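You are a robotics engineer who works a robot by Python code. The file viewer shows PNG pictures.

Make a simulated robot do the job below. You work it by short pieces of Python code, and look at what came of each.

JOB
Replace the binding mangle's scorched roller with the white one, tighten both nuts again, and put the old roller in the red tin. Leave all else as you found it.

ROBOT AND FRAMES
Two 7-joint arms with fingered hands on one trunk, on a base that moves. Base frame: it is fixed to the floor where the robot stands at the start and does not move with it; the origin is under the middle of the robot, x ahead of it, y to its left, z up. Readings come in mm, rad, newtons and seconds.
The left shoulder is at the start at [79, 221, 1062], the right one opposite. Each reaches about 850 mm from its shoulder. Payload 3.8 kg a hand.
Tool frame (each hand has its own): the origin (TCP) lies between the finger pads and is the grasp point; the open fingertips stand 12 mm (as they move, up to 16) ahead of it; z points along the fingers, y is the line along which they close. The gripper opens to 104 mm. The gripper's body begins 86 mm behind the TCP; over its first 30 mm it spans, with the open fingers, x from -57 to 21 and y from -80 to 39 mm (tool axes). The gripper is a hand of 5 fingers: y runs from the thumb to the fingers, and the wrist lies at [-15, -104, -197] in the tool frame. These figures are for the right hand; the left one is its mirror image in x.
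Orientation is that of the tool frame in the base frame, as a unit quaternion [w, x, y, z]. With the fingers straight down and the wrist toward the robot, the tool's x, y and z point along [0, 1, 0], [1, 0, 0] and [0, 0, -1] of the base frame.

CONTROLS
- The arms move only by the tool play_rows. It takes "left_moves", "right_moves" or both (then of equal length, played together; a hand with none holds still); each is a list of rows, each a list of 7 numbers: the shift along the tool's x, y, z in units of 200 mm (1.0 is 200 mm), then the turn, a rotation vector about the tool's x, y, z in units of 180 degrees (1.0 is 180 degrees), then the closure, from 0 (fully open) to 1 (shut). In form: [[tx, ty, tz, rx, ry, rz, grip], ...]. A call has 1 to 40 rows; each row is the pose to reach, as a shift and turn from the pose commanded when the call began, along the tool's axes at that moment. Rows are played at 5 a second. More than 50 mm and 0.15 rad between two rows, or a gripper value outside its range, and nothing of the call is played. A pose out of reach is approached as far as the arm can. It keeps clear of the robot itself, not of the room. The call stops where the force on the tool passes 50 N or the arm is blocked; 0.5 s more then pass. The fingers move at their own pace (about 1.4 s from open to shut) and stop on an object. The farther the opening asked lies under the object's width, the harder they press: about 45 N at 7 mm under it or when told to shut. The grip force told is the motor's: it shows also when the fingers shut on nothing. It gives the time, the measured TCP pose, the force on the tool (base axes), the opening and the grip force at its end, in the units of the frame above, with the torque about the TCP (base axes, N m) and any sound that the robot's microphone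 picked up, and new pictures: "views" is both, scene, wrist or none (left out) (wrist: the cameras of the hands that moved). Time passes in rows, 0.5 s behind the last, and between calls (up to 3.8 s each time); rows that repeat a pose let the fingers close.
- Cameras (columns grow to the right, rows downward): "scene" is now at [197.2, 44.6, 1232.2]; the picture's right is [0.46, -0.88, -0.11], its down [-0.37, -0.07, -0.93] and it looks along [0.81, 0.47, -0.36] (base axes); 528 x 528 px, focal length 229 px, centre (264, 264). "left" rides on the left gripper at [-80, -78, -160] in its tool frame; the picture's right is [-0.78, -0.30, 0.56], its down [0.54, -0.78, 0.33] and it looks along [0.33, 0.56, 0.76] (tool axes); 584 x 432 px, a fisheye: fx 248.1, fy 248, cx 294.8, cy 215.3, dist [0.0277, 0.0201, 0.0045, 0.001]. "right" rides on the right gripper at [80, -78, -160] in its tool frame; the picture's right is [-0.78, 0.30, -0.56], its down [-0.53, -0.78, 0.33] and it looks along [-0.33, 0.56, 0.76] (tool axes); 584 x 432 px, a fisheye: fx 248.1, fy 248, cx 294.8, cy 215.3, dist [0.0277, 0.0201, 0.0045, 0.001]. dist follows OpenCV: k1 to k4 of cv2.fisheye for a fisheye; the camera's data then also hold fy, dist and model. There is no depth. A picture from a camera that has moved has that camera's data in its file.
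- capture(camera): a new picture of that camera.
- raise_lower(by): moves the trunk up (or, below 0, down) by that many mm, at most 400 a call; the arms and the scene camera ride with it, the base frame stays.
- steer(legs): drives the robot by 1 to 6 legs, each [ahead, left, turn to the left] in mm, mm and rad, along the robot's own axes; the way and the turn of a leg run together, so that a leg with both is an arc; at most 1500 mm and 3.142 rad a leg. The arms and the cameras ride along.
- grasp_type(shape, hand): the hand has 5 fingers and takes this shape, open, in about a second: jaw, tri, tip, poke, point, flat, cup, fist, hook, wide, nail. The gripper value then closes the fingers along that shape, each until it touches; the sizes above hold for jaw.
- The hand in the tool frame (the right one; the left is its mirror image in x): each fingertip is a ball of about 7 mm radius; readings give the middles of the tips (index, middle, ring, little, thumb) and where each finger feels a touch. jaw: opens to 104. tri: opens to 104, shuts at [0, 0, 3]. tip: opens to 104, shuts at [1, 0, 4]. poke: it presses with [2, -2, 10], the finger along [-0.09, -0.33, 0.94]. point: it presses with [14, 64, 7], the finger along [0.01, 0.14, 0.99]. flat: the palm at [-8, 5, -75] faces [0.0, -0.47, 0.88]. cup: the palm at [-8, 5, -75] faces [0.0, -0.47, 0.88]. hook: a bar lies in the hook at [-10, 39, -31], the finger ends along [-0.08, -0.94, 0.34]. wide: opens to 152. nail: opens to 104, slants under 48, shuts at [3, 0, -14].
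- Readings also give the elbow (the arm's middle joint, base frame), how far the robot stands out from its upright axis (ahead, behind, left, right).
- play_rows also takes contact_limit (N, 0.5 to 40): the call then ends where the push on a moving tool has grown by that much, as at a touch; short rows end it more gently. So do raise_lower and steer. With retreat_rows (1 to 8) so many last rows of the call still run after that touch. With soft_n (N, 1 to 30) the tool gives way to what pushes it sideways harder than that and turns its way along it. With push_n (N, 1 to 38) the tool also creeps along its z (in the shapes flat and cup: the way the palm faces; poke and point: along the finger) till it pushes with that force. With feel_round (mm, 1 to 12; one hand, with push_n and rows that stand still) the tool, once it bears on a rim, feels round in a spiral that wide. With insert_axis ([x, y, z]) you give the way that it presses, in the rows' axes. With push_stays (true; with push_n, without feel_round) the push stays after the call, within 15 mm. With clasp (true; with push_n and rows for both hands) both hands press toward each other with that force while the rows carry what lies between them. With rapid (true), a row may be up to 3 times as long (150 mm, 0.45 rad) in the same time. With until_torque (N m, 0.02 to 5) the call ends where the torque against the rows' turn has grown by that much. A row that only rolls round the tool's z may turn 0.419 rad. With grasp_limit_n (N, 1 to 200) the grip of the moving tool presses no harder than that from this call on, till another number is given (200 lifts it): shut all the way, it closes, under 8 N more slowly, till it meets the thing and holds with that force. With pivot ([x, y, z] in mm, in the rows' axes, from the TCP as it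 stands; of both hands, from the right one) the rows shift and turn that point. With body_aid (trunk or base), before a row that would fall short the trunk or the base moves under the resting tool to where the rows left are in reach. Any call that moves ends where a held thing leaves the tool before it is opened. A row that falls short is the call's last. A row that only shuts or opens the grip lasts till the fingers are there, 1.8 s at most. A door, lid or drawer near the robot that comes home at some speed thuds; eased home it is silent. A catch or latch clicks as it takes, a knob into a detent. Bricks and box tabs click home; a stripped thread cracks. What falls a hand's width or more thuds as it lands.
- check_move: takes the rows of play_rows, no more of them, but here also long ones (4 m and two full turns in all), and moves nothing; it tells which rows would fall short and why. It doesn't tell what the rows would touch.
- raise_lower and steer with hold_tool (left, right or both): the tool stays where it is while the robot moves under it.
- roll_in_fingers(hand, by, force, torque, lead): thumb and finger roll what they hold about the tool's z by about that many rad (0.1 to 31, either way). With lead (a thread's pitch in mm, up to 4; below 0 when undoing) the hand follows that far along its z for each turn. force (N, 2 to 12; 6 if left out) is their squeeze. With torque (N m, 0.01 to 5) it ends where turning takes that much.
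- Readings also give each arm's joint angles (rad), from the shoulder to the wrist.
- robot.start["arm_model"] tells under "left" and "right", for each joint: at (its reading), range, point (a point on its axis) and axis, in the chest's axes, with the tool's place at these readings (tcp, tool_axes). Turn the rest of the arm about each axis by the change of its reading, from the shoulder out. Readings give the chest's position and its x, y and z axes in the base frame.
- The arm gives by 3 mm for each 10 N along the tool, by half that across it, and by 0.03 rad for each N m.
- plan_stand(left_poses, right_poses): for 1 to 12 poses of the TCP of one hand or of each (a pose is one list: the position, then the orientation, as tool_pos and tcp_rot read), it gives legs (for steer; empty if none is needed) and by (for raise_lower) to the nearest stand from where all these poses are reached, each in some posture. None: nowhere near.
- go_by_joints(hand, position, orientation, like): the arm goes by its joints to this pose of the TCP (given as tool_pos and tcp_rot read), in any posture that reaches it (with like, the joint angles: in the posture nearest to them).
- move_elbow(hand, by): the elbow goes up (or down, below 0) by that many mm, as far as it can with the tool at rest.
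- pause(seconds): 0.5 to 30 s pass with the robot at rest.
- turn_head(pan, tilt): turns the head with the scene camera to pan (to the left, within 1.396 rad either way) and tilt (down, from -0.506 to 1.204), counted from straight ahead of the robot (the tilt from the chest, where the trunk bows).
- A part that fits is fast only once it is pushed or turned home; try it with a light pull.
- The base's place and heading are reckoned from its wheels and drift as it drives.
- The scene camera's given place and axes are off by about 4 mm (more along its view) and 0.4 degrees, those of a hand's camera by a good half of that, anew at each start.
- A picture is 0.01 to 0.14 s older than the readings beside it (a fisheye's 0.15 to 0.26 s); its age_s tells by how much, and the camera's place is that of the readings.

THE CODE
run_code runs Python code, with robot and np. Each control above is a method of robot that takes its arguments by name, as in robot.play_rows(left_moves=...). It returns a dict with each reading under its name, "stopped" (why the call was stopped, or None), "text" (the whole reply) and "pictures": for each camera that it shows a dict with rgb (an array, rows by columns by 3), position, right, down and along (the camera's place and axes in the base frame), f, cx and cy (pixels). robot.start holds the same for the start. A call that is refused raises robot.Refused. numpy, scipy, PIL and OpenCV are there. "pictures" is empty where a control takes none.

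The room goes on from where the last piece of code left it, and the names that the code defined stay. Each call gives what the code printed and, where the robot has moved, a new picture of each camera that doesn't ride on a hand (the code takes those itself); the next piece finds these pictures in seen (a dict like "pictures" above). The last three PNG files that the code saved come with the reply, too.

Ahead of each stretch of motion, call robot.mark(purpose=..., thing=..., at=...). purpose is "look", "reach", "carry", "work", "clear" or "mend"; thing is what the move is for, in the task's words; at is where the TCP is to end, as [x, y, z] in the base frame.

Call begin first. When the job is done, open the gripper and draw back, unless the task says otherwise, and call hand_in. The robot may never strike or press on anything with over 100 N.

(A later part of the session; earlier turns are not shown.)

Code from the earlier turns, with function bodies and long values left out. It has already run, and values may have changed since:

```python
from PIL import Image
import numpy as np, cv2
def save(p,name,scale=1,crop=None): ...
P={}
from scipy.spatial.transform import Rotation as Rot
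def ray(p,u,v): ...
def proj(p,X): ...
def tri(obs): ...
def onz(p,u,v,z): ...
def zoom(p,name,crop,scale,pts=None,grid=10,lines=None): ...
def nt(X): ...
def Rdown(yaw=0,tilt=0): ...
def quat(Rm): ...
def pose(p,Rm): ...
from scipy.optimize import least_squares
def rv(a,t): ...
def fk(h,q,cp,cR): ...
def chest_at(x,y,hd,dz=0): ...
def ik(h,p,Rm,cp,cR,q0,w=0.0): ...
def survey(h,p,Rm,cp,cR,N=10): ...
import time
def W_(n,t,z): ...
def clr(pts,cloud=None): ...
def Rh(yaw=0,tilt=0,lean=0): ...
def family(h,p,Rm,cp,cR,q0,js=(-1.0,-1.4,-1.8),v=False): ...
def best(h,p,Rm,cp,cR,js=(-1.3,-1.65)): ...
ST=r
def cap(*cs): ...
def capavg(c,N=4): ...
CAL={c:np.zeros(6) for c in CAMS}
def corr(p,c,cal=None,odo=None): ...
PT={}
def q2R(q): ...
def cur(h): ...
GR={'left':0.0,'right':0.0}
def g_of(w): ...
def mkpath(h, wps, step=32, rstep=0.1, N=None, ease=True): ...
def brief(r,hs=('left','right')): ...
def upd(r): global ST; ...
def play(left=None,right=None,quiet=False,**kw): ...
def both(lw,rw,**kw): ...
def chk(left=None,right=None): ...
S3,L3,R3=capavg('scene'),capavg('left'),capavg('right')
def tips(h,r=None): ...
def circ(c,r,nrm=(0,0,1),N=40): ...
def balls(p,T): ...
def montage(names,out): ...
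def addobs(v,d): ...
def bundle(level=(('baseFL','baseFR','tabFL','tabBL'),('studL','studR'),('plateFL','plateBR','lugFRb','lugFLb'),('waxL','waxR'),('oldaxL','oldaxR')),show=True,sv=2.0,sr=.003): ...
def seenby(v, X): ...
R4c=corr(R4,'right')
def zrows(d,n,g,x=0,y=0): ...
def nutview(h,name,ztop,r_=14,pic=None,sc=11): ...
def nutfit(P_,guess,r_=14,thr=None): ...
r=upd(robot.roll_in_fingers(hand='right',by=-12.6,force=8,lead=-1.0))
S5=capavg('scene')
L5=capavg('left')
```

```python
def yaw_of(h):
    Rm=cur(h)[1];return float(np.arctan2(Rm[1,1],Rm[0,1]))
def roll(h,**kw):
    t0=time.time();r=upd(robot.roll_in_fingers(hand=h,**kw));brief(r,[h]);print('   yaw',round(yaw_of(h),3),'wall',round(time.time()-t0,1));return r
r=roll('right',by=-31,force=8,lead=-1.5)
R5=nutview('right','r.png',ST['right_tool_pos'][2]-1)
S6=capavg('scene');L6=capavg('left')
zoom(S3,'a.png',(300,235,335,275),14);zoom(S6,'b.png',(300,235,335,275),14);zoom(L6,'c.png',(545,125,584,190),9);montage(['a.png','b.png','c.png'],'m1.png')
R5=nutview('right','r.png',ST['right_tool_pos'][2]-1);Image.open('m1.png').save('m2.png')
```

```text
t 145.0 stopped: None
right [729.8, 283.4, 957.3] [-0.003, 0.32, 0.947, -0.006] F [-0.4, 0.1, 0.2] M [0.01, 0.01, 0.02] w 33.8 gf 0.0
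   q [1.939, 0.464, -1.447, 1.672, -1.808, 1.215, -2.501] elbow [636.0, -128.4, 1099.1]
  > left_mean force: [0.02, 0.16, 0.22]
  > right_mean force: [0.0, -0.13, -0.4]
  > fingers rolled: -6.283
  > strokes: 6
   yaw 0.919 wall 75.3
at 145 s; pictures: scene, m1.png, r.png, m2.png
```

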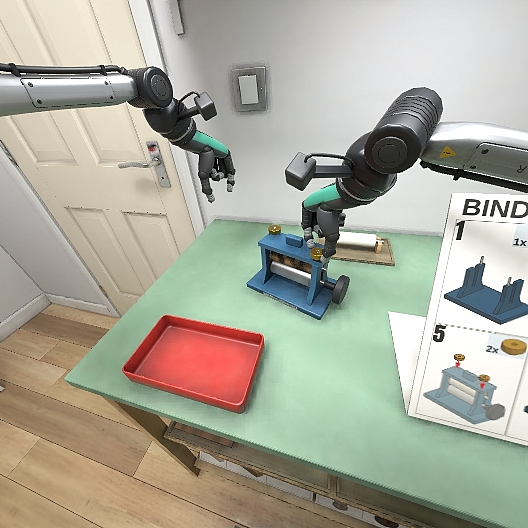

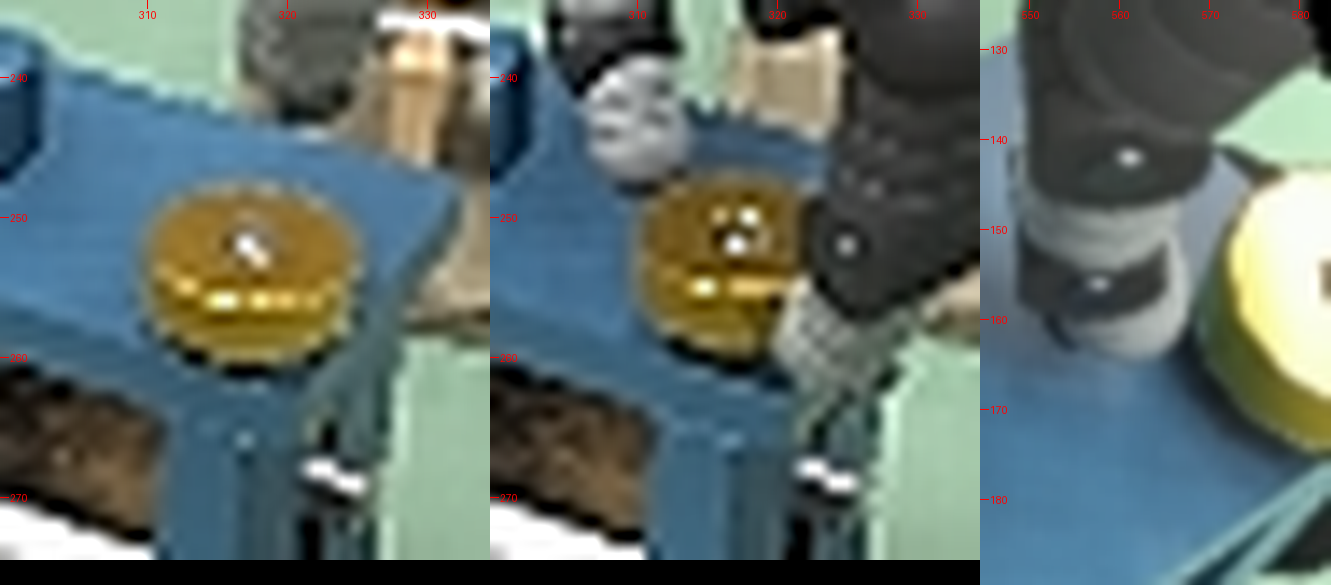

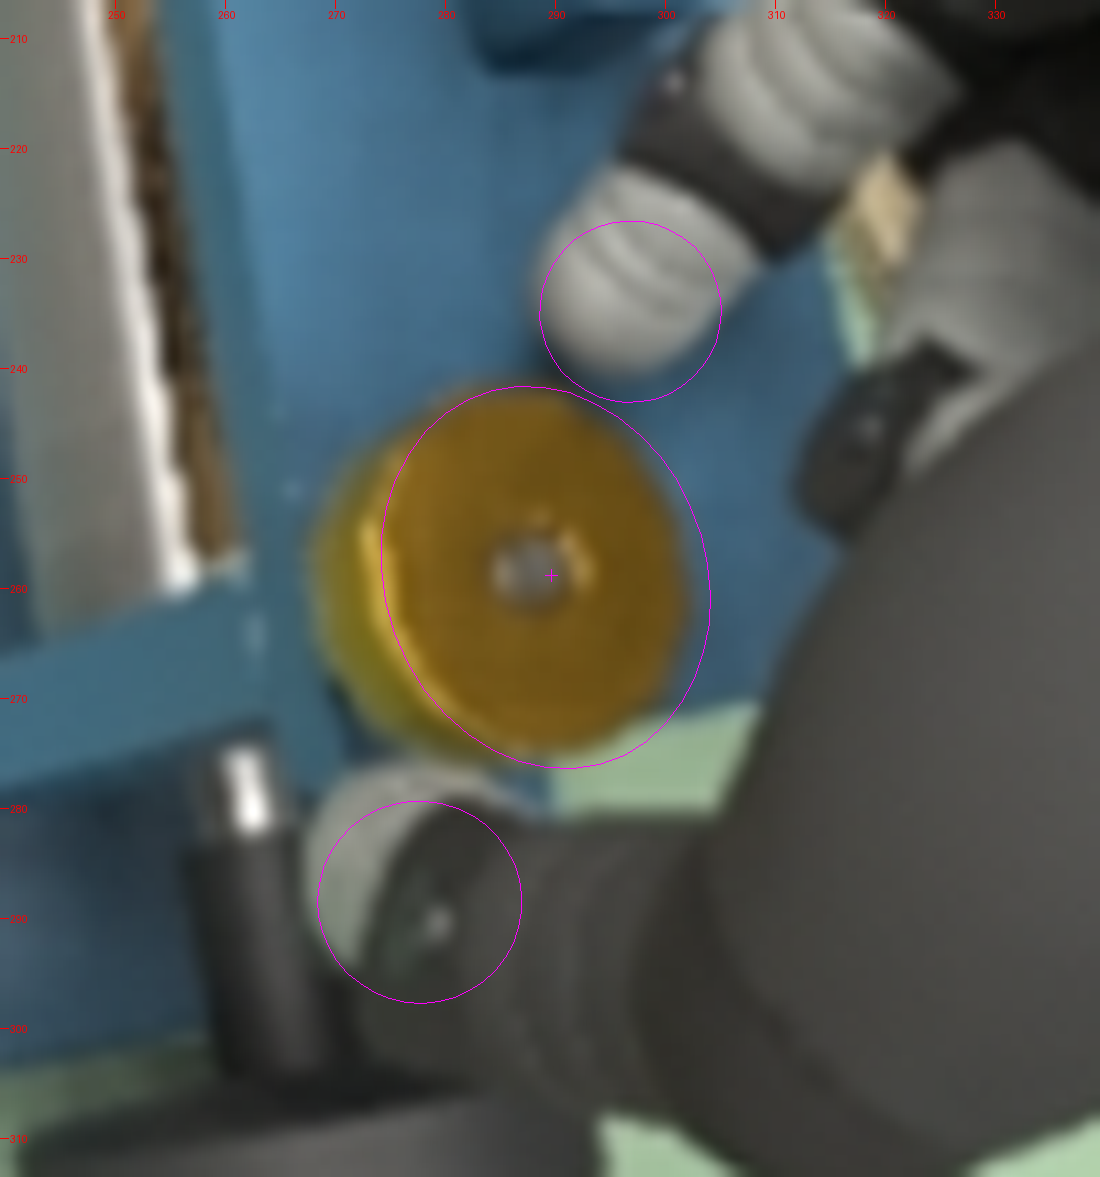

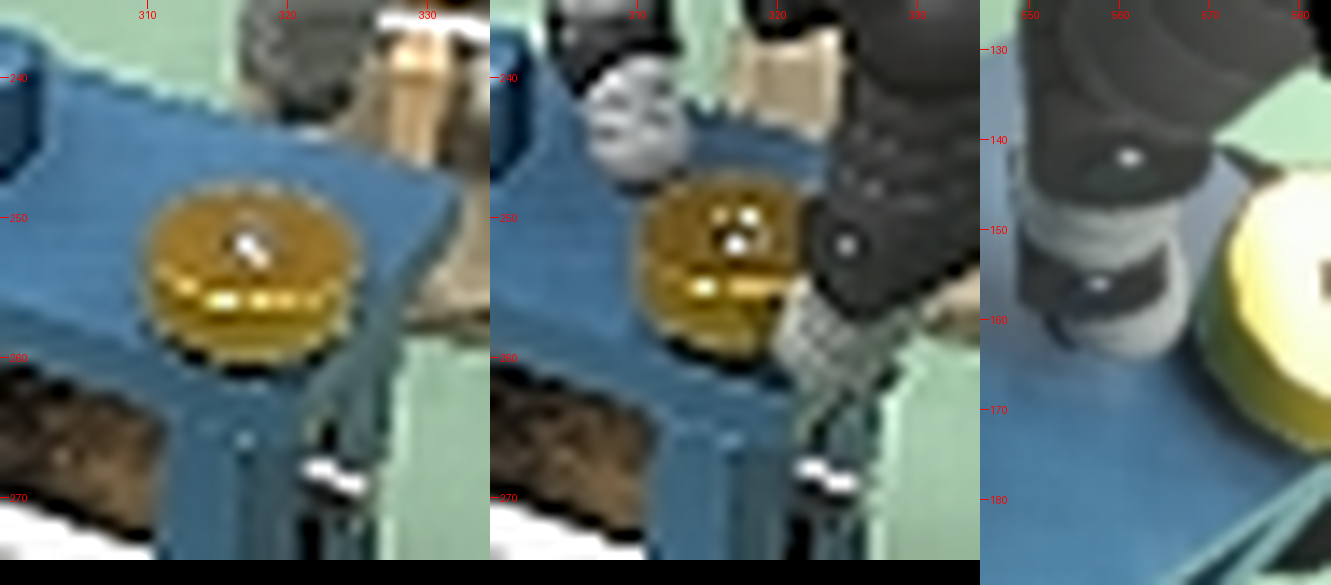

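```python
Lc=corr(L3,'left');X=PT['studR'];print('px/mm',proj(Lc,X+[0,0,1])-proj(Lc,X))
def edge(p,a,b,N=200,ch=lambda im:im[...,0].astype(float)-im[...,2]):
    from scipy.ndimage import map_coordinates
    im=ch(p['rgb'].astype(float));t=np.linspace(0,1,N);u=a[0]+(b[0]-a[0])*t;v=a[1]+(b[1]-a[1])*t
    return u,v,map_coordinates(im,[v,u],order=1)
for P_ in (L3,L5,L6):
    out=[]
    for a,b in [((582,140),(582,149)),((566,157),(576,157)),((579,176),(579,164))]:
        u,v,I=edge(P_,a,b,ch=lambda im:im[...,0]);h=(I[:20].mean()+I[-20:].mean())/2 if a[0]!=566 else (I.min()+I[-20:].mean())/2
        if a[0]==579: h=(I[60:80].mean()+I[-20:].mean())/2
        i=np.where(I<h)[0][-1];out.append((round(u[i],2),round(v[i],2)))
    print(out)
R6=R5
pts=[PT[k] for k in ['studL','studR','plateFL','plateBR','lugFLb','lugFRb','baseFL','baseFR']]
zoom(R6,'r.png',(160,90,380,350),5,pts=[x+np.array([-1.9,-2.3,.5]) for x in pts])
```

```text
px/mm [ 0.42764271 -0.59983338]
[(np.float64(582.0), np.float64(145.11)), (np.float64(571.48), np.float64(157.0)), (np.float64(579.0), np.float64(168.28))]
[(np.float64(582.0), np.float64(144.3)), (np.float64(572.28), np.float64(157.0)), (np.float64(579.0), np.float64(166.89))]
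[(np.float64(582.0), np.float64(143.71)), (np.float64(572.98), np.float64(157.0)), (np.float64(579.0), np.float64(166.47))]
at 145 s; pictures: r.png
```

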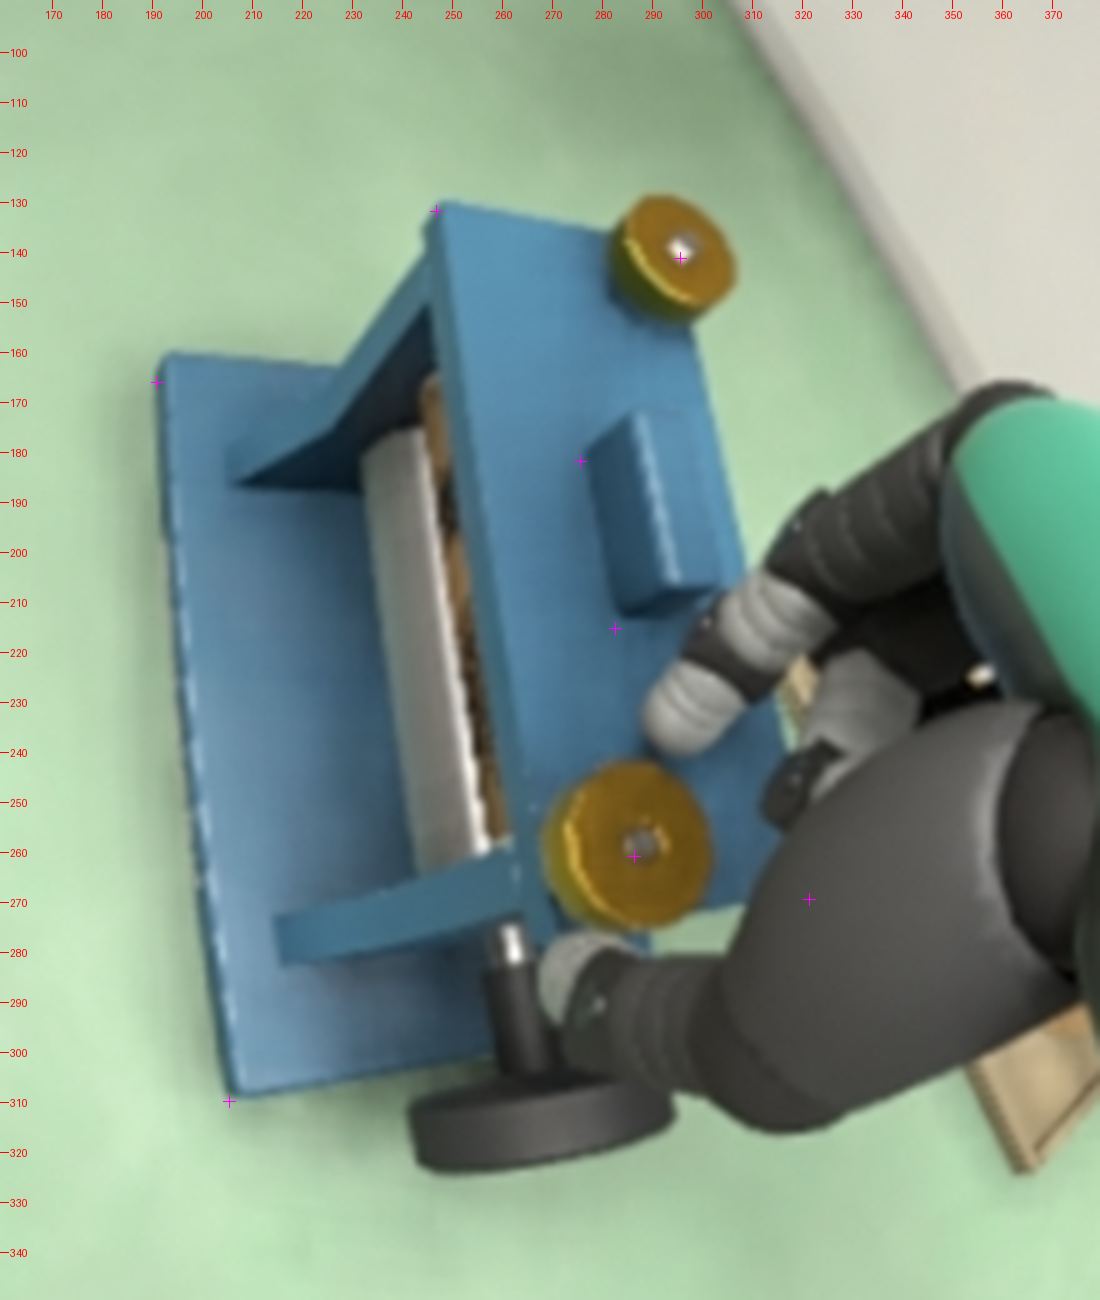

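```python
def pnp(P_,obs,sr=0.004,show=True):
    # rigid correction (shift, small turn about mangle centre) that maps model points into this picture's frame
    c0=(PT['studL']+PT['studR'])/2
    def T(x,X): return c0+Rot.from_rotvec(x[3:]).apply(np.array(X)-c0)+x[:3]
    def f(x): return np.r_[np.concatenate([(proj(P_,T(x,PT[n]))-np.array(uv))/0.4 for n,uv in obs.items()]),x[3:]/sr]
    s=least_squares(f,np.zeros(6),x_scale=[1,1,1,.005,.005,.005])
    if show: print('shift',s.x[:3].round(1),'rot',s.x[3:].round(4),'res',(np.abs(s.fun[:-3]).max()*0.4).round(2))
    return lambda X:T(s.x,X)
def intool(P_,h,X):
    # point in the tool frame, from the picture's own camera pose (free of reading noise)
    M=np.array([P_['right'],P_['down'],P_['along']]).T
    c=M.T@(np.array(X)-P_['position'])
    cal=CAL[h];c=Rot.from_rotvec(cal[3:]).apply(c)+cal[:3]
    return MOUNT[h][0]+MOUNT[h][1]@c
MOUNT={}
for h,sg in (('right',1),('left',-1)):
    p0=np.array(robot.start[h+'_tool_pos']);R0=q2R(robot.start[h+'_tcp_rot']);Pp=P[h]
    M=R0.T@np.array([Pp['right'],Pp['down'],Pp['along']]).T
    print(h,R0.T@(Pp['position']-p0),M.round(3))
    # nominal: camera looks at a point on the tool z axis
    Mn=np.array([[-0.776*1,0.296*sg,-0.557*sg],[-0.535*sg,-0.778,0.331],[-0.335*sg,0.555,0.7615]]).T
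    U,_,Vt=np.linalg.svd(Mn);MOUNT[h]=(np.array([80.*sg,-78,-160]),U@Vt)
o4=dict(studL=(257.8,121.8),plateFL=(203.3,127.5),lugFLb=(251,173.7),lugFRb=(269.3,207.3),baseFR=(220,316.7),baseFL=(150.8,175),studR=(290,255))
o6=dict(studL=(296.3,138.5),plateFL=(247.3,129.5),lugFLb=(276.8,180),lugFRb=(284.3,213),baseFR=(205.5,309),baseFL=(191,163),studR=(287.7,258.3))
for P_,o in ((R4c,o4),(R6,o6)):
    T=pnp(P_,o);print('studR in tool',intool(P_,'right',T(PT['studR'])).round(1))
cp=np.array(ST['chest position']);cR=np.array(ST['chest axes']).T
for q in ([1.887,0.398,-1.4,1.707,-2.035,1.436,-2.089],[1.885,0.396,-1.401,1.703,-2.039,1.433,-2.089],[1.887,0.396,-1.4,1.703,-2.035,1.435,-2.091],[1.913,0.469,-1.428,1.684,-1.838,1.222,-2.494],[1.939,0.464,-1.447,1.672,-1.808,1.215,-2.501]): print(fk('right',q,cp,cR)[0].round(1))
```

```text
right [  82.1  -78.2 -159.9] [[-0.776 -0.534 -0.336]
 [ 0.295 -0.778  0.554]
 [-0.557  0.331  0.762]]
left [ -79.8  -79.4 -159.5] [[-0.775  0.536  0.334]
 [-0.297 -0.777  0.556]
 [ 0.557  0.331  0.761]]
shift [-3.8 -1.4  2.5] rot [ 0.0007 -0.0008  0.0027] res 0.89
studR in tool [-0.5  0.4 -1. ]
shift [-1.9 -1.   3.2] rot [0.0018 0.0019 0.0023] res 0.94
studR in tool [-2.4 -0.3  4.9]
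[729.6 282.7 952.2]
[730.8 283.5 951.3]
[730.2 283.3 952.2]
[729.2 283.8 954.5]
[728.6 284.6 958. ]
at 145 s; pictures: none, as the robot has not moved
```

```python
GR['right']=g_of(34)
r=play(right=[[-1.3/200,0,4.5/200,0,0,0,GR['right']]]*1)
r=roll('right',by=-31,force=8,lead=-0.7)
def status(h,extra=None):
    P_=nutview(h,'a.png',ST[h+'_tool_pos'][2]-1,sc=8)
    o='left' if h=='right' else 'right'
    S_=capavg('scene');u,v=proj(S_,cur(h)[0]).round().astype(int)
    zoom(S_,'b.png',(u-22,v-22,u+22,v+22),14)
    montage(['a.png','b.png'],'m.png')
    import os;os.remove('a.png');os.remove('b.png')
    return P_,S_
R7,S7=status('right')
L7=capavg('left')
def ledge(P_):
    out=[]
    for a,b in [((582,134),(582,149)),((566,157),(580,157))]:
        u,v,I=edge(P_,a,b,ch=lambda im:im[...,0]);h=(I[:20].mean()+I[-20:].mean())/2 if a[0]!=566 else (I.min()+I[-20:].mean())/2
        i=np.where(I<h)[0][-1];out.append((float(round(u[i],2)),float(round(v[i],2))))
    return out
print(ledge(L7))
```

```text
t 145.7 stopped: None
right [729.7, 282.2, 952.0] [-0.003, 0.32, 0.947, -0.006] F [-0.4, -0.7, 0.3] M [0.01, 0.02, -0.04] w 33.8 gf 0.0
   q [1.932, 0.469, -1.452, 1.676, -1.815, 1.208, -2.499] elbow [634.3, -129.9, 1096.0]
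  > right joints allow a turn about the tool's z of: [2.269, -0.349]
t 210.6 stopped: None
right [730.0, 281.7, 953.4] [0.0, 0.321, 0.947, -0.008] F [-0.6, 0.6, -0.8] M [-0.01, 0.01, -0.01] w 35.4 gf 0.0
   q [1.948, 0.471, -1.466, 1.679, -1.81, 1.206, -2.492] elbow [635.4, -129.3, 1101.1]
  > left_mean force: [-0.02, -0.05, -0.21]
  > right_mean force: [0.18, 0.31, 0.15]
  > fingers rolled: -6.283
  > strokes: 6
   yaw 0.917 wall 87.1
[(582.0, 143.42), (573.32, 157.0)]
at 211 s; pictures: scene, m.png
```

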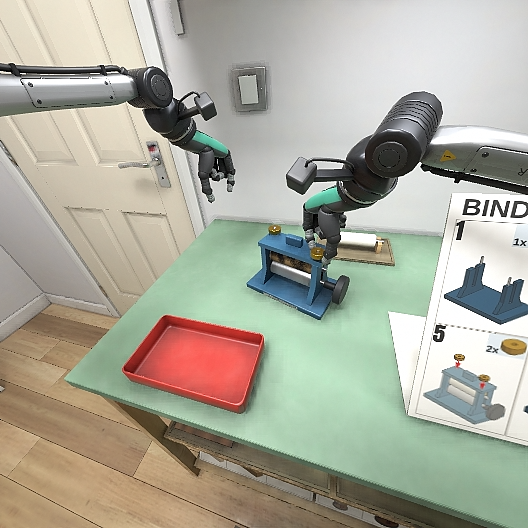

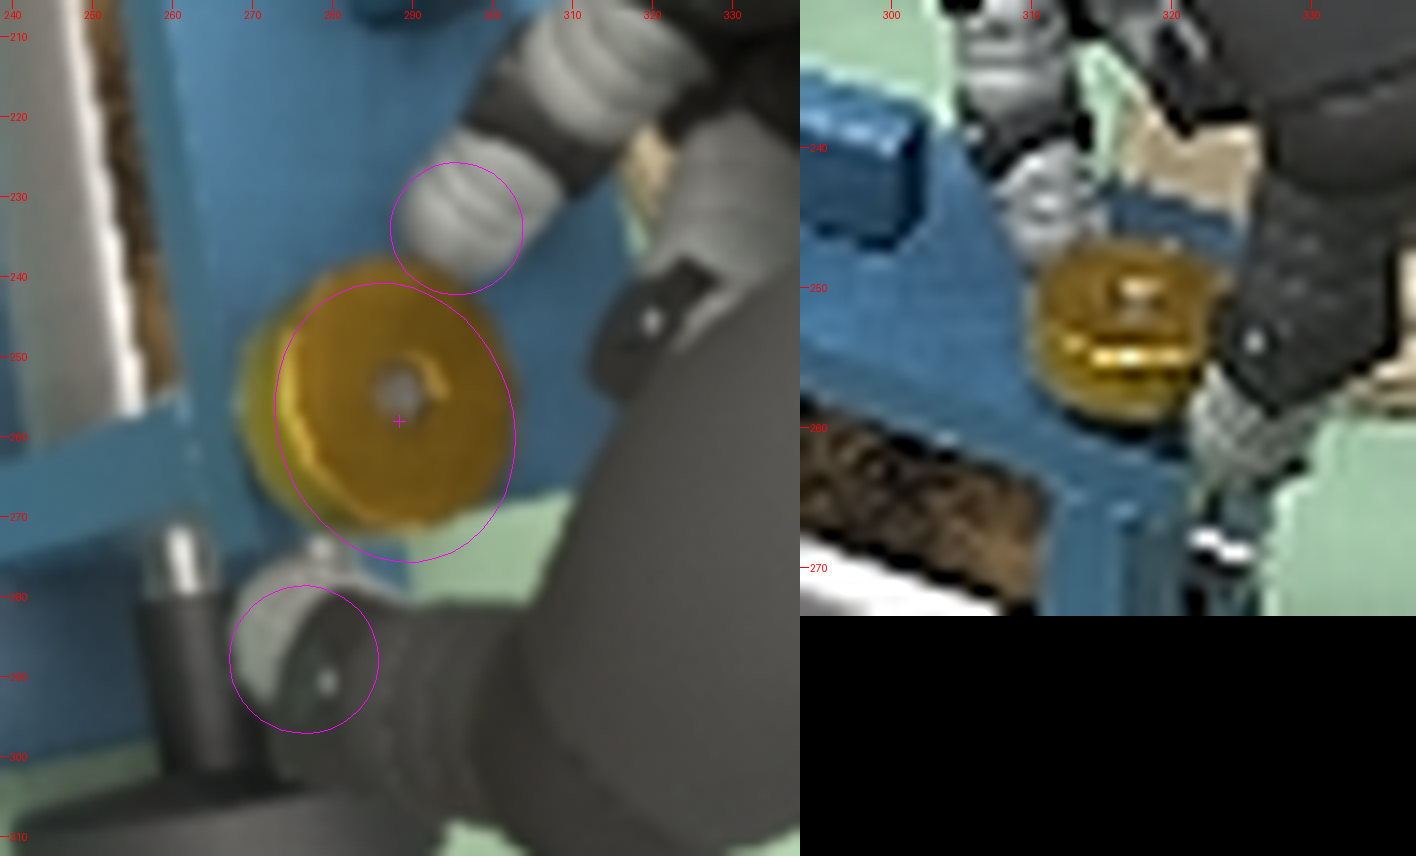

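```python
for i in range(2):
    r=roll('right',by=-31,force=8,lead=-0.7)
    L7=capavg('left');print(ledge(L7))
    if r['stopped'] or r['right_gripper_force']>1: break
R7,S7=status('right')
zoom(L7,'l.png',(540,115,584,190),10)
```

```text
t 276.1 stopped: None
right [730.5, 283.2, 956.2] [0.001, 0.316, 0.949, -0.002] F [0.1, 0.3, -0.4] M [-0.01, 0.04, -0.02] w 30.4 gf 0.1
   q [1.955, 0.473, -1.47, 1.682, -1.803, 1.192, -2.499] elbow [636.9, -130.2, 1099.6]
  > left_mean force: [-0.18, -0.01, -0.07]
  > right_mean force: [-0.27, 0.02, -0.47]
  > fingers rolled: -6.283
  > strokes: 6
   yaw 0.928 wall 80.8
[(582.0, 142.67), (573.74, 157.0)]
t 316.5 stopped: it has come off its thread and is still held
right [728.4, 285.3, 963.5] [0.0, 0.317, 0.948, -0.001] F [-0.2, 0.2, -1.0] M [0.02, 0.02, -0.01] w 22.6 gf 3.1
   q [1.967, 0.471, -1.466, 1.681, -1.794, 1.199, -2.494] elbow [635.0, -127.0, 1105.5]
  > right_touch: [[-1.7, 12.2, 3.7], -, -, -, [-2.0, -13.8, 2.9]]
  > fingers rolled: -4.189
  > strokes: 4
  > stopped: it has come off its thread and is still held
   yaw 0.925 wall 42.2
[(582.0, 138.37), (578.45, 157.0)]
at 317 s; pictures: scene, m.png, l.png
```

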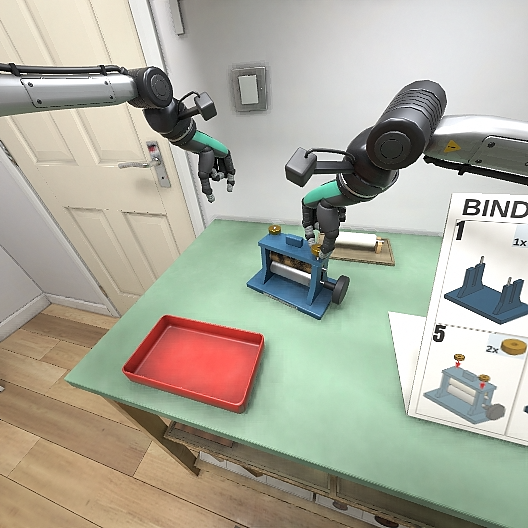

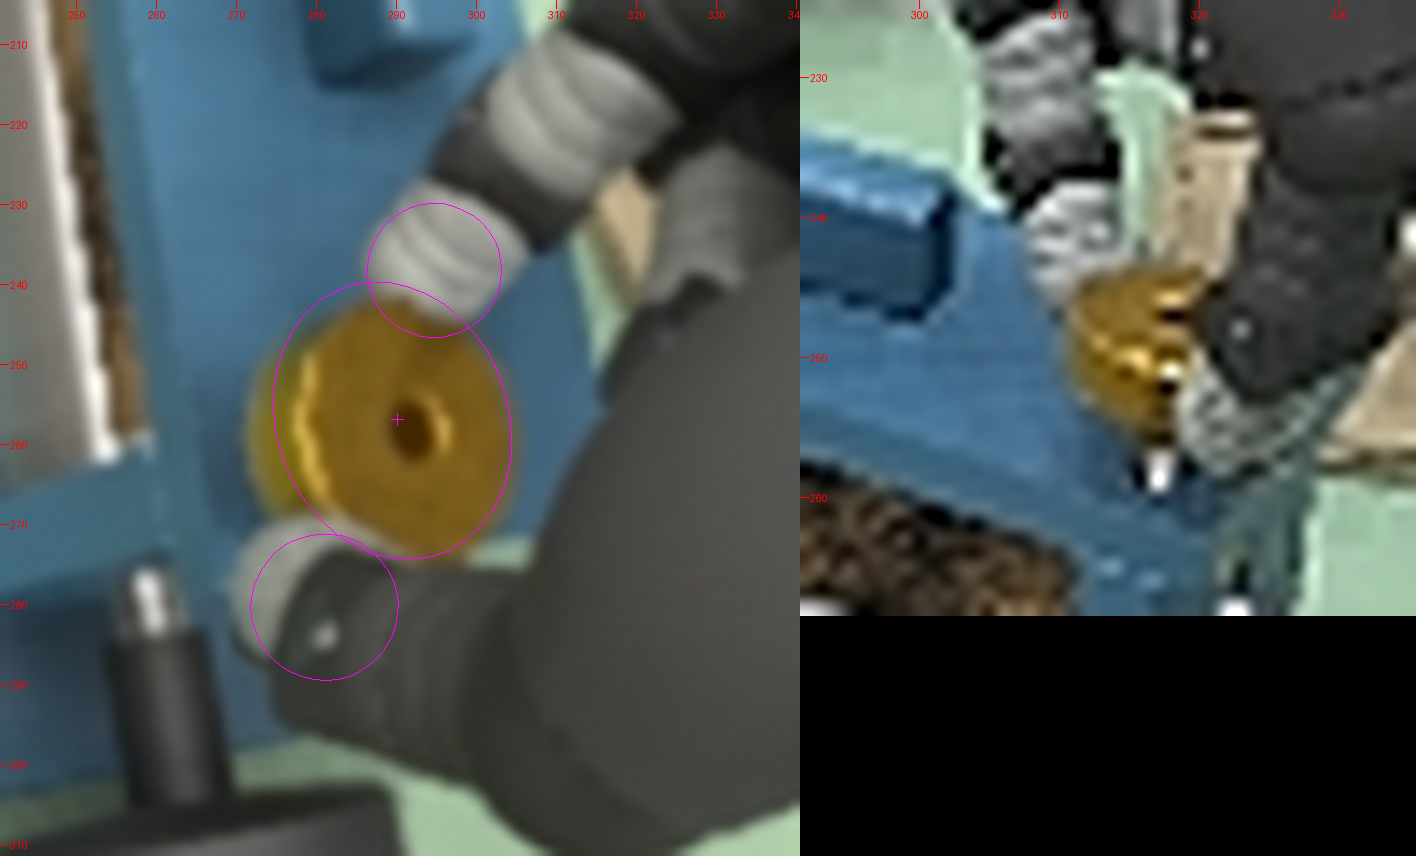

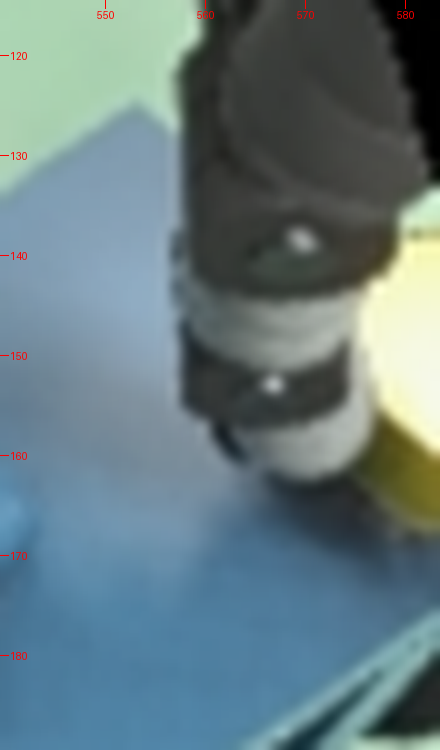

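```python
OFF_R=cur('right')
GR['right']=1.0
RP=Rh(0.75)
rows=mkpath('right',[(OFF_R[0]+[0,0,16],OFF_R[1],1),(OFF_R[0]+[-12,-6,30],None,1),([645,243,960],RP,1),([620,230,875],RP,1),([620,230,843],RP,1)],step=22)
chk(right=rows)
robot.mark(purpose="carry",thing="right nut",at=[620,230,833])
r=play(right=rows,grasp_limit_n=4)
R8,S8=status('right')
```

```text
every row is in reach
right fingertips at the last pose, as now bent (base frame): [[634.0, 241.0, 838.0], [624.0, 221.0, 897.0], [634.0, 207.0, 904.0], [640.0, 197.0, 910.0], [606.0, 215.0, 839.0]]
t 320.1 stopped: None
right [620.2, 227.9, 840.6] [0.001, 0.397, 0.918, -0.003] F [0.3, -0.1, -0.3] M [-0.02, 0.0, -0.01] w 21.4 gf 3.0
   q [1.857, 0.618, -1.674, 2.22, -2.21, 1.26, -1.868] elbow [629.2, -170.9, 1066.3]
  > right_touch: [[-0.5, 12.5, 2.7], -, -, -, [-0.7, -13.2, 2.8]]
  > right joints allow a turn about the tool's z of: [5.411, -0.698]
at 320 s; pictures: scene, m.png
```

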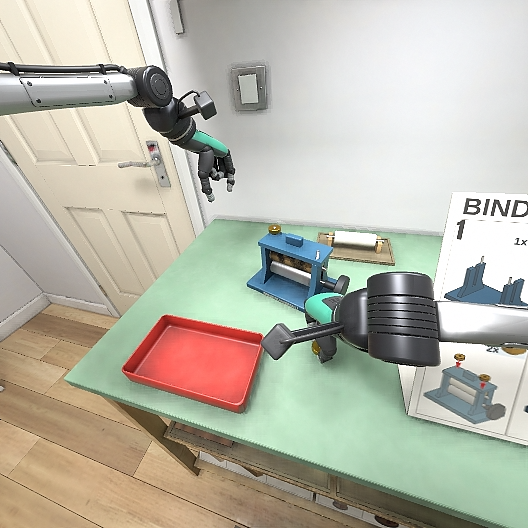

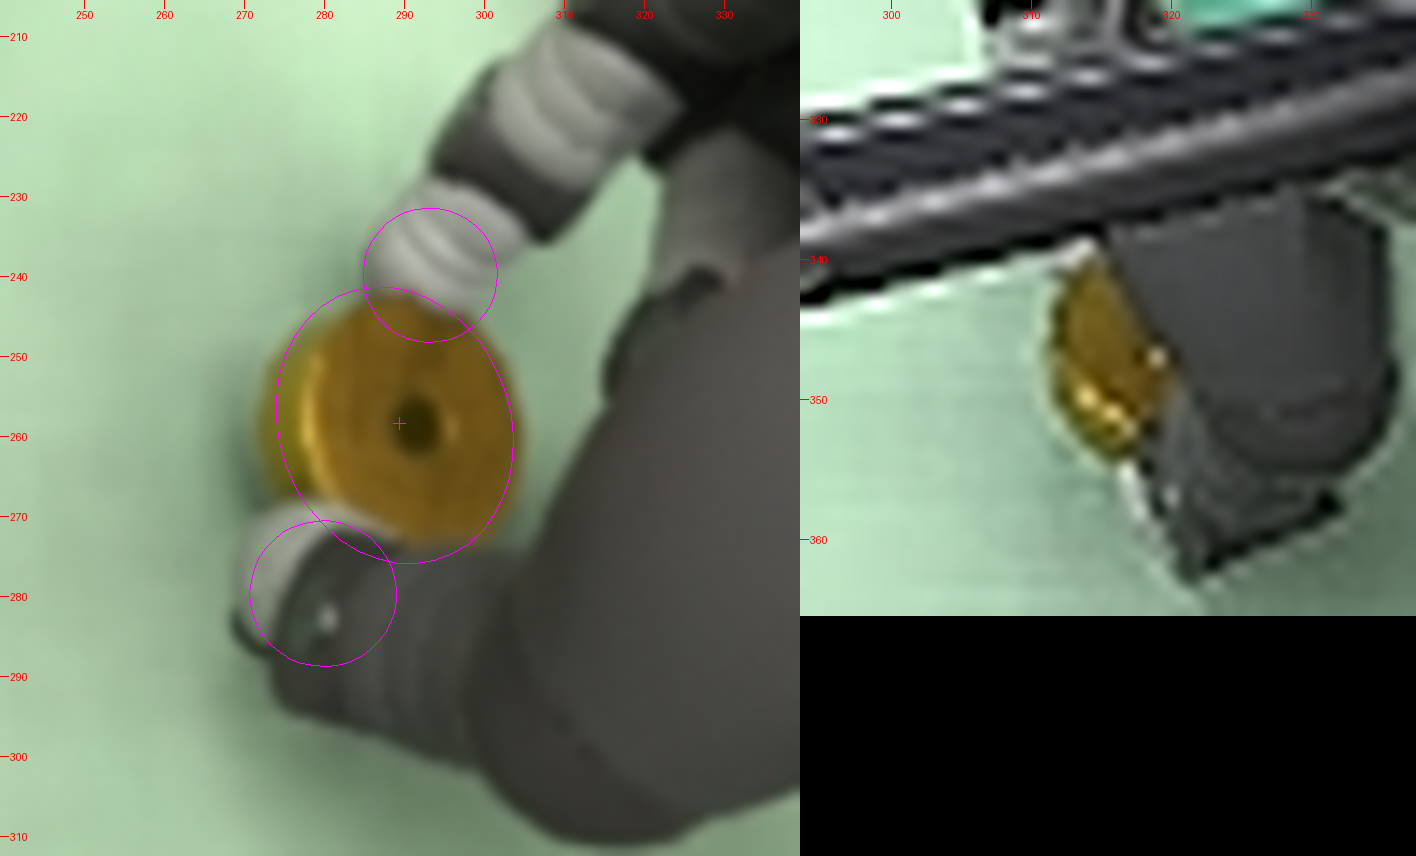

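```python
r=play(right=zrows(14,10,1.0),contact_limit=2.0)
R9,S9=status('right')
```

```text
t 322.1 stopped: stopped in row 8 (right hand): the force on the tool changed by as much as was asked; the commanded pose now lies on the row's line, as far along as the tool got
right [620.2, 227.6, 833.7] [0.001, 0.397, 0.918, -0.003] F [0.7, 0.7, -1.0] M [0.03, -0.03, 0.01] w 22.5 gf 3.5
   q [1.843, 0.618, -1.684, 2.218, -2.231, 1.251, -1.864] elbow [633.4, -170.0, 1066.1]
  > right_touch: [[-2.2, 12.6, 4.0], -, -, -, [-2.0, -13.1, 3.3]]
  > right joints allow a turn about the tool's z of: [5.411, -0.698]
  > stopped in row 8 (right hand): the force on the tool changed by as much as was asked; the commanded pose now lies on the row's line, as far along as the tool got
at 322 s; pictures: scene, m.png
```

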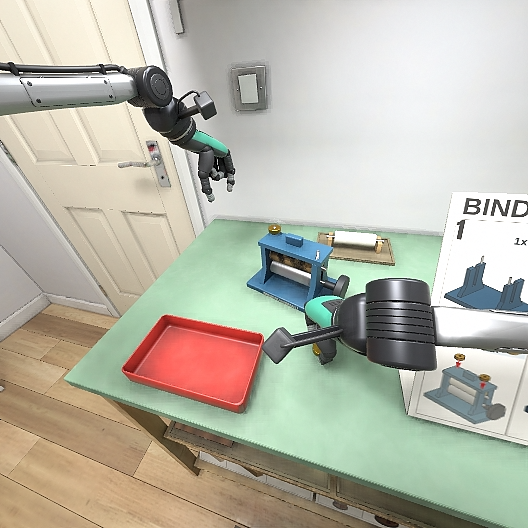

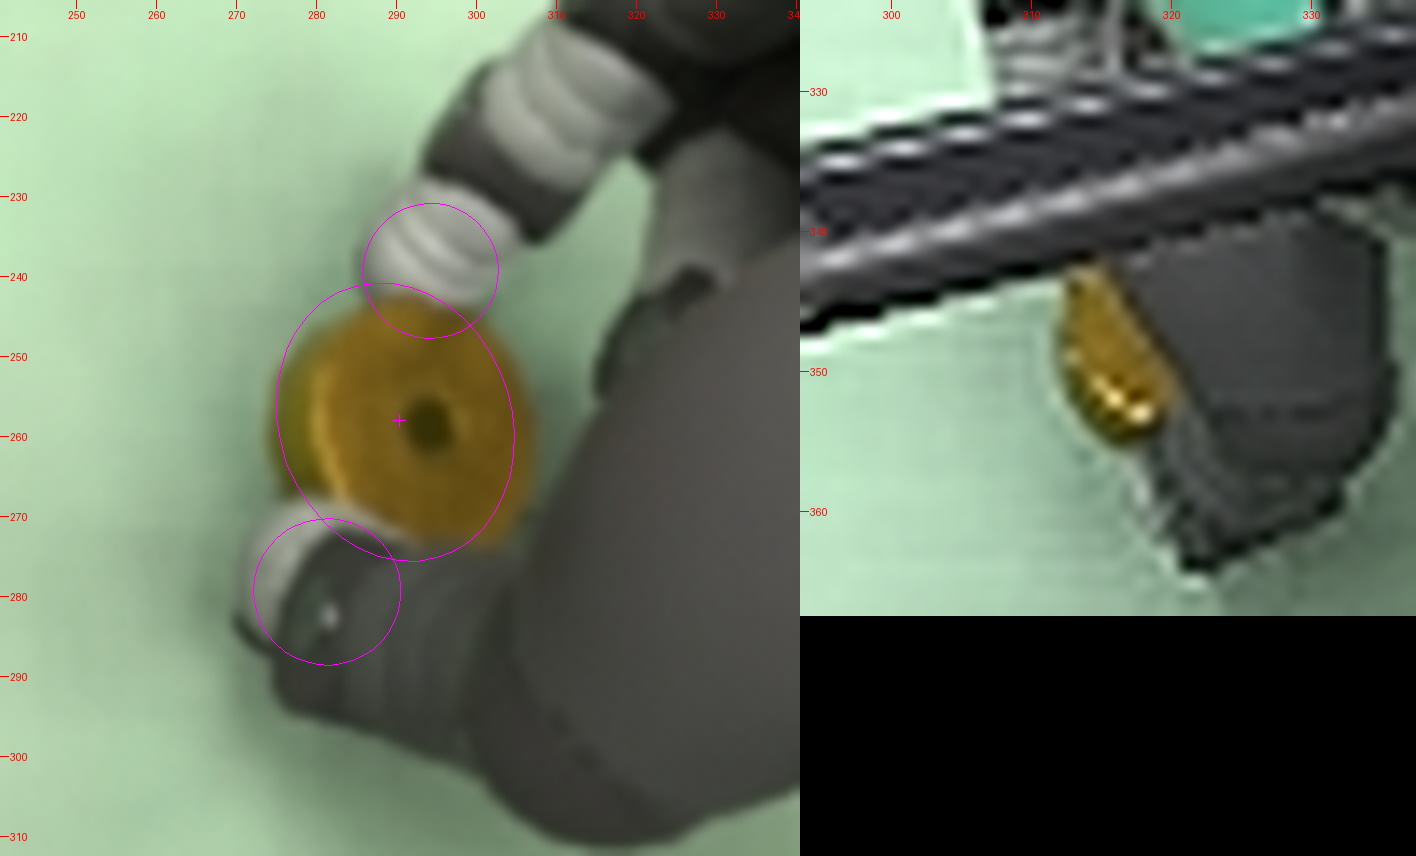

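```python
PARK_R=cur('right')
cp=np.array(ST['chest position']);cR=np.array(ST['chest axes']).T
chk(left=mkpath('left',[([775,401,1000],Rh(0),None),([775,401,950],Rh(0),None)]))
qL=np.array(ST['left_joint angles'])
for q0 in ([1.8,.3,-1.4,1.5,1,-1.3,1],[1.8,.3,-1.4,1.5,-2.1,1.3,-2.1]):
  print(family('left',np.array([775,401,1010.]),Rh(0),cp,cR,q0,v=True))
  print(family('left',np.array([775,401,950.]),Rh(-.3),cp,cR,q0,v=True))
  print(family('left',np.array([968,268,853.]),Rh(.29,.3),cp,cR,q0,v=True))
qg,e=ik('left',np.array([775,420,1030.]),Rh(0),cp,cR,np.array([1.8,.3,-1.4,1.5,1,-1.3,1]),w=1);print(qg.round(2),e)
for s in np.linspace(0,1,9):
    a,b,pts=fk('left',qL+(qg-qL)*s,cp,cR);print(a.round(0),b[:,2].round(2),pts[3].round(0))
```

```text
every row is in reach
left fingertips at the last pose, as now bent (base frame): [[807.0, 402.0, 947.0], [771.0, 411.0, 999.0], [768.0, 427.0, 1006.0], [767.0, 439.0, 1012.0], [742.0, 402.0, 948.0]]
[-1.0 m0.50(j6) c298 ez1051][ 1.72  0.65 -1.    1.52  1.15 -1.5   0.46] [-1.4 m0.70(j6) c298 ez1108][ 2.    0.73 -1.4   1.52  1.38 -1.3   0.52] [-1.8 m0.68(j1) c298 ez1162][ 2.29  0.72 -1.8   1.52  1.6  -1.11  0.54]
[-1.0 m0.67(j6) c307 ez1022][ 1.6   0.7  -1.    1.52  1.29 -1.34  0.12] [-1.4 m0.86(j6) c307 ez1077][ 1.87  0.78 -1.4   1.52  1.51 -1.14  0.15] [-1.8 m0.77(j3) c307 ez1131][ 2.16  0.77 -1.8   1.52  1.73 -0.96  0.14]
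[-1.0 m0.27(j2) c115 ez990][ 1.52 -0.13 -1.    0.68  0.26 -0.97  0.84] [-1.4 m0.33(j2) c115 ez1020][ 1.66 -0.07 -1.4   0.68  0.58 -0.92  1.  ] [-1.8 m0.33(j2) c115 ez1053][ 1.82 -0.07 -1.8   0.68  0.92 -0.82  1.13]
[-1.0 m0.32(j7) c298 ez1051][ 1.72  0.65 -1.    1.52 -1.99  1.5  -2.69] [-1.4 m0.38(j7) c298 ez1108][ 2.    0.73 -1.4   1.52 -1.76  1.3  -2.62] [-1.8 m0.40(j7) c298 ez1162][ 2.29  0.72 -1.8   1.52 -1.54  1.11 -2.61]
[-1.4 m0.01(j7) c307 ez1077][ 1.87  0.78 -1.4   1.52 -1.64  1.14 -2.99] [-1.8 m0.00(j7) c307 ez1131][ 2.16  0.77 -1.8   1.52 -1.41  0.96 -3.  ]
[-1.4 m0.30(j5) c115 ez1020][ 1.66 -0.07 -1.4   0.68 -2.56  0.92 -2.14] [-1.8 m0.33(j2) c115 ez1052][ 1.82 -0.07 -1.8   0.68 -2.23  0.82 -2.01]
[ 1.9   0.71 -1.2   1.47  1.31 -1.42  0.43] 0.005331127899357646
[ 776.  545. 1009.] [-0. -0. -1.] [ 343.  540. 1195.]
[ 683.  689. 1061.] [ 0.04  0.05 -1.  ] [ 260.  565. 1204.]
[ 585.  777. 1055.] [ 0.07 -0.   -1.  ] [ 191.  582. 1176.]
[ 530.  805. 1002.] [ 0.12 -0.14 -0.98] [ 154.  593. 1122.]
[540. 782. 940.] [ 0.14 -0.29 -0.95] [ 157.  601. 1063.]
[601. 716. 906.] [ 0.11 -0.4  -0.91] [ 199.  604. 1018.]
[679. 622. 917.] [ 0.04 -0.4  -0.91] [ 265.  597. 1006.]
[742. 517. 965.] [-0.02 -0.27 -0.96] [ 336.  579. 1031.]
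[ 775.  420. 1030.] [-0. -0. -1.] [ 392.  545. 1090.]
at 322 s; pictures: scene
```

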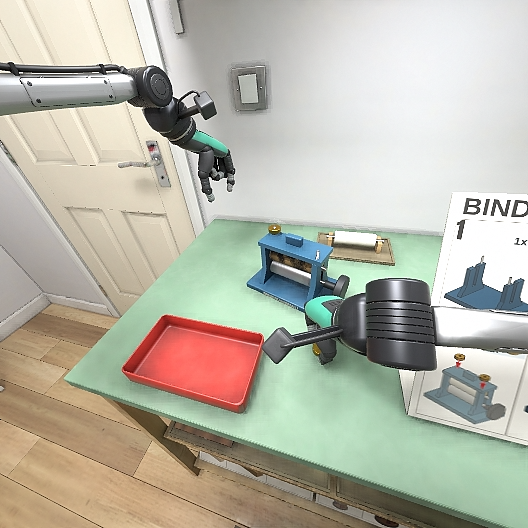

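```python
def longrows(h,poses):
    p0,R0=cur(h);return [[*map(float,R0.T@(np.array(p)-p0)/200),*map(float,Rot.from_matrix(R0.T@Rm).as_rotvec()/np.pi),GR[h]] for p,Rm in poses]
seq=[([775,401,1000],Rh(0)),([775,401,950],Rh(0)),([775,401,950],Rh(-.7)),([775,401,990],Rh(0)),([660,520,833],Rh(0)),([660,520,980],Rh(0)),([754,343,980],Rh(-.05,.2)),([754,343,900],Rh(-.05,.2)),([754,343,1000],Rh(-.05,.2)),([500,400,900],Rh(.2,-.35)),([500,400,845],Rh(.2,-.35)),([700,400,1030],Rh(.2,0)),([960,268,960],Rh(.29,.3)),([968,268,853],Rh(.29,.3))]
chk(left=longrows('left',seq))
```

```text
left hand would fall short: row 13, 14 (row 13: joint 2 at its end (1 is at the shoulder); short by 176.0 mm and 0.175 rad; another posture of the arm reaches the last pose; with body_aid the robot looks for a place from which the rows are in reach)
left fingertips at the last pose, as now bent (base frame): [[999.0, 278.0, 860.0], [948.0, 273.0, 899.0], [939.0, 287.0, 905.0], [933.0, 297.0, 910.0], [939.0, 260.0, 842.0]]
at 322 s; pictures: scene
```

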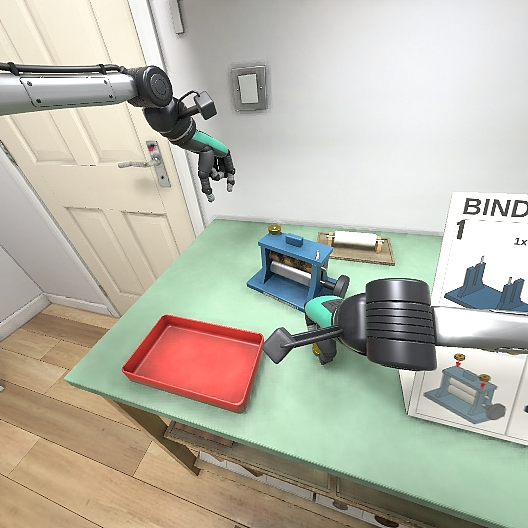

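```python
robot.mark(purpose="clear",thing="right nut",at=[630,235,920])
g=g_of(42)
r=play(right=[[0,0,0,0,0,0,g]]*2,quiet=True)
R10=capavg('right');PARK_R_open=cur('right')
r=play(right=mkpath('right',[(cur('right')[0]+[0,0,25],None,g),([630,235,920],Rh(0.6),g)],step=25))
robot.mark(purpose="reach",thing="left nut",at=[775,410,1020])
qg,e=ik('left',np.array([775,410,1020.]),Rh(0),cp,cR,np.array([1.9,.7,-1.25,1.5,1.3,-1.4,.45]),w=1)
try:
    r=upd(robot.go_by_joints(hand='left',position=[775,410,1020],orientation=quat(Rh(0)),like=[float(v) for v in qg]));brief(r,['left'])
except robot.Refused as e: print('refused',e)
L11=capavg('left');R11=capavg('right')
save(L11,'l.png',2);save(R11,'r.png',2)
```

```text
t 325.2 stopped: None
right [631.1, 234.8, 919.8] [-0.001, 0.468, 0.884, 0.001] F [0.1, 0.1, 0.5] M [0.02, -0.03, 0.0] w 40.3 gf 0.0
   q [1.979, 0.562, -1.532, 2.159, -2.018, 1.429, -1.798] elbow [631.5, -154.8, 1102.1]
  > right joints allow a turn about the tool's z of: [5.585, -0.873]
t 330.1 stopped: None
left [774.5, 408.8, 1019.8] [0.0, 0.707, 0.707, 0.002] F [-0.2, 0.3, -0.1] M [0.02, 0.01, 0.0] w 50.7 gf 0.2
   q [1.868, 0.702, -1.18, 1.504, 1.274, -1.419, 0.469] elbow [394.7, 546.8, 1085.0]
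at 330 s; pictures: scene, l.png, r.png
```

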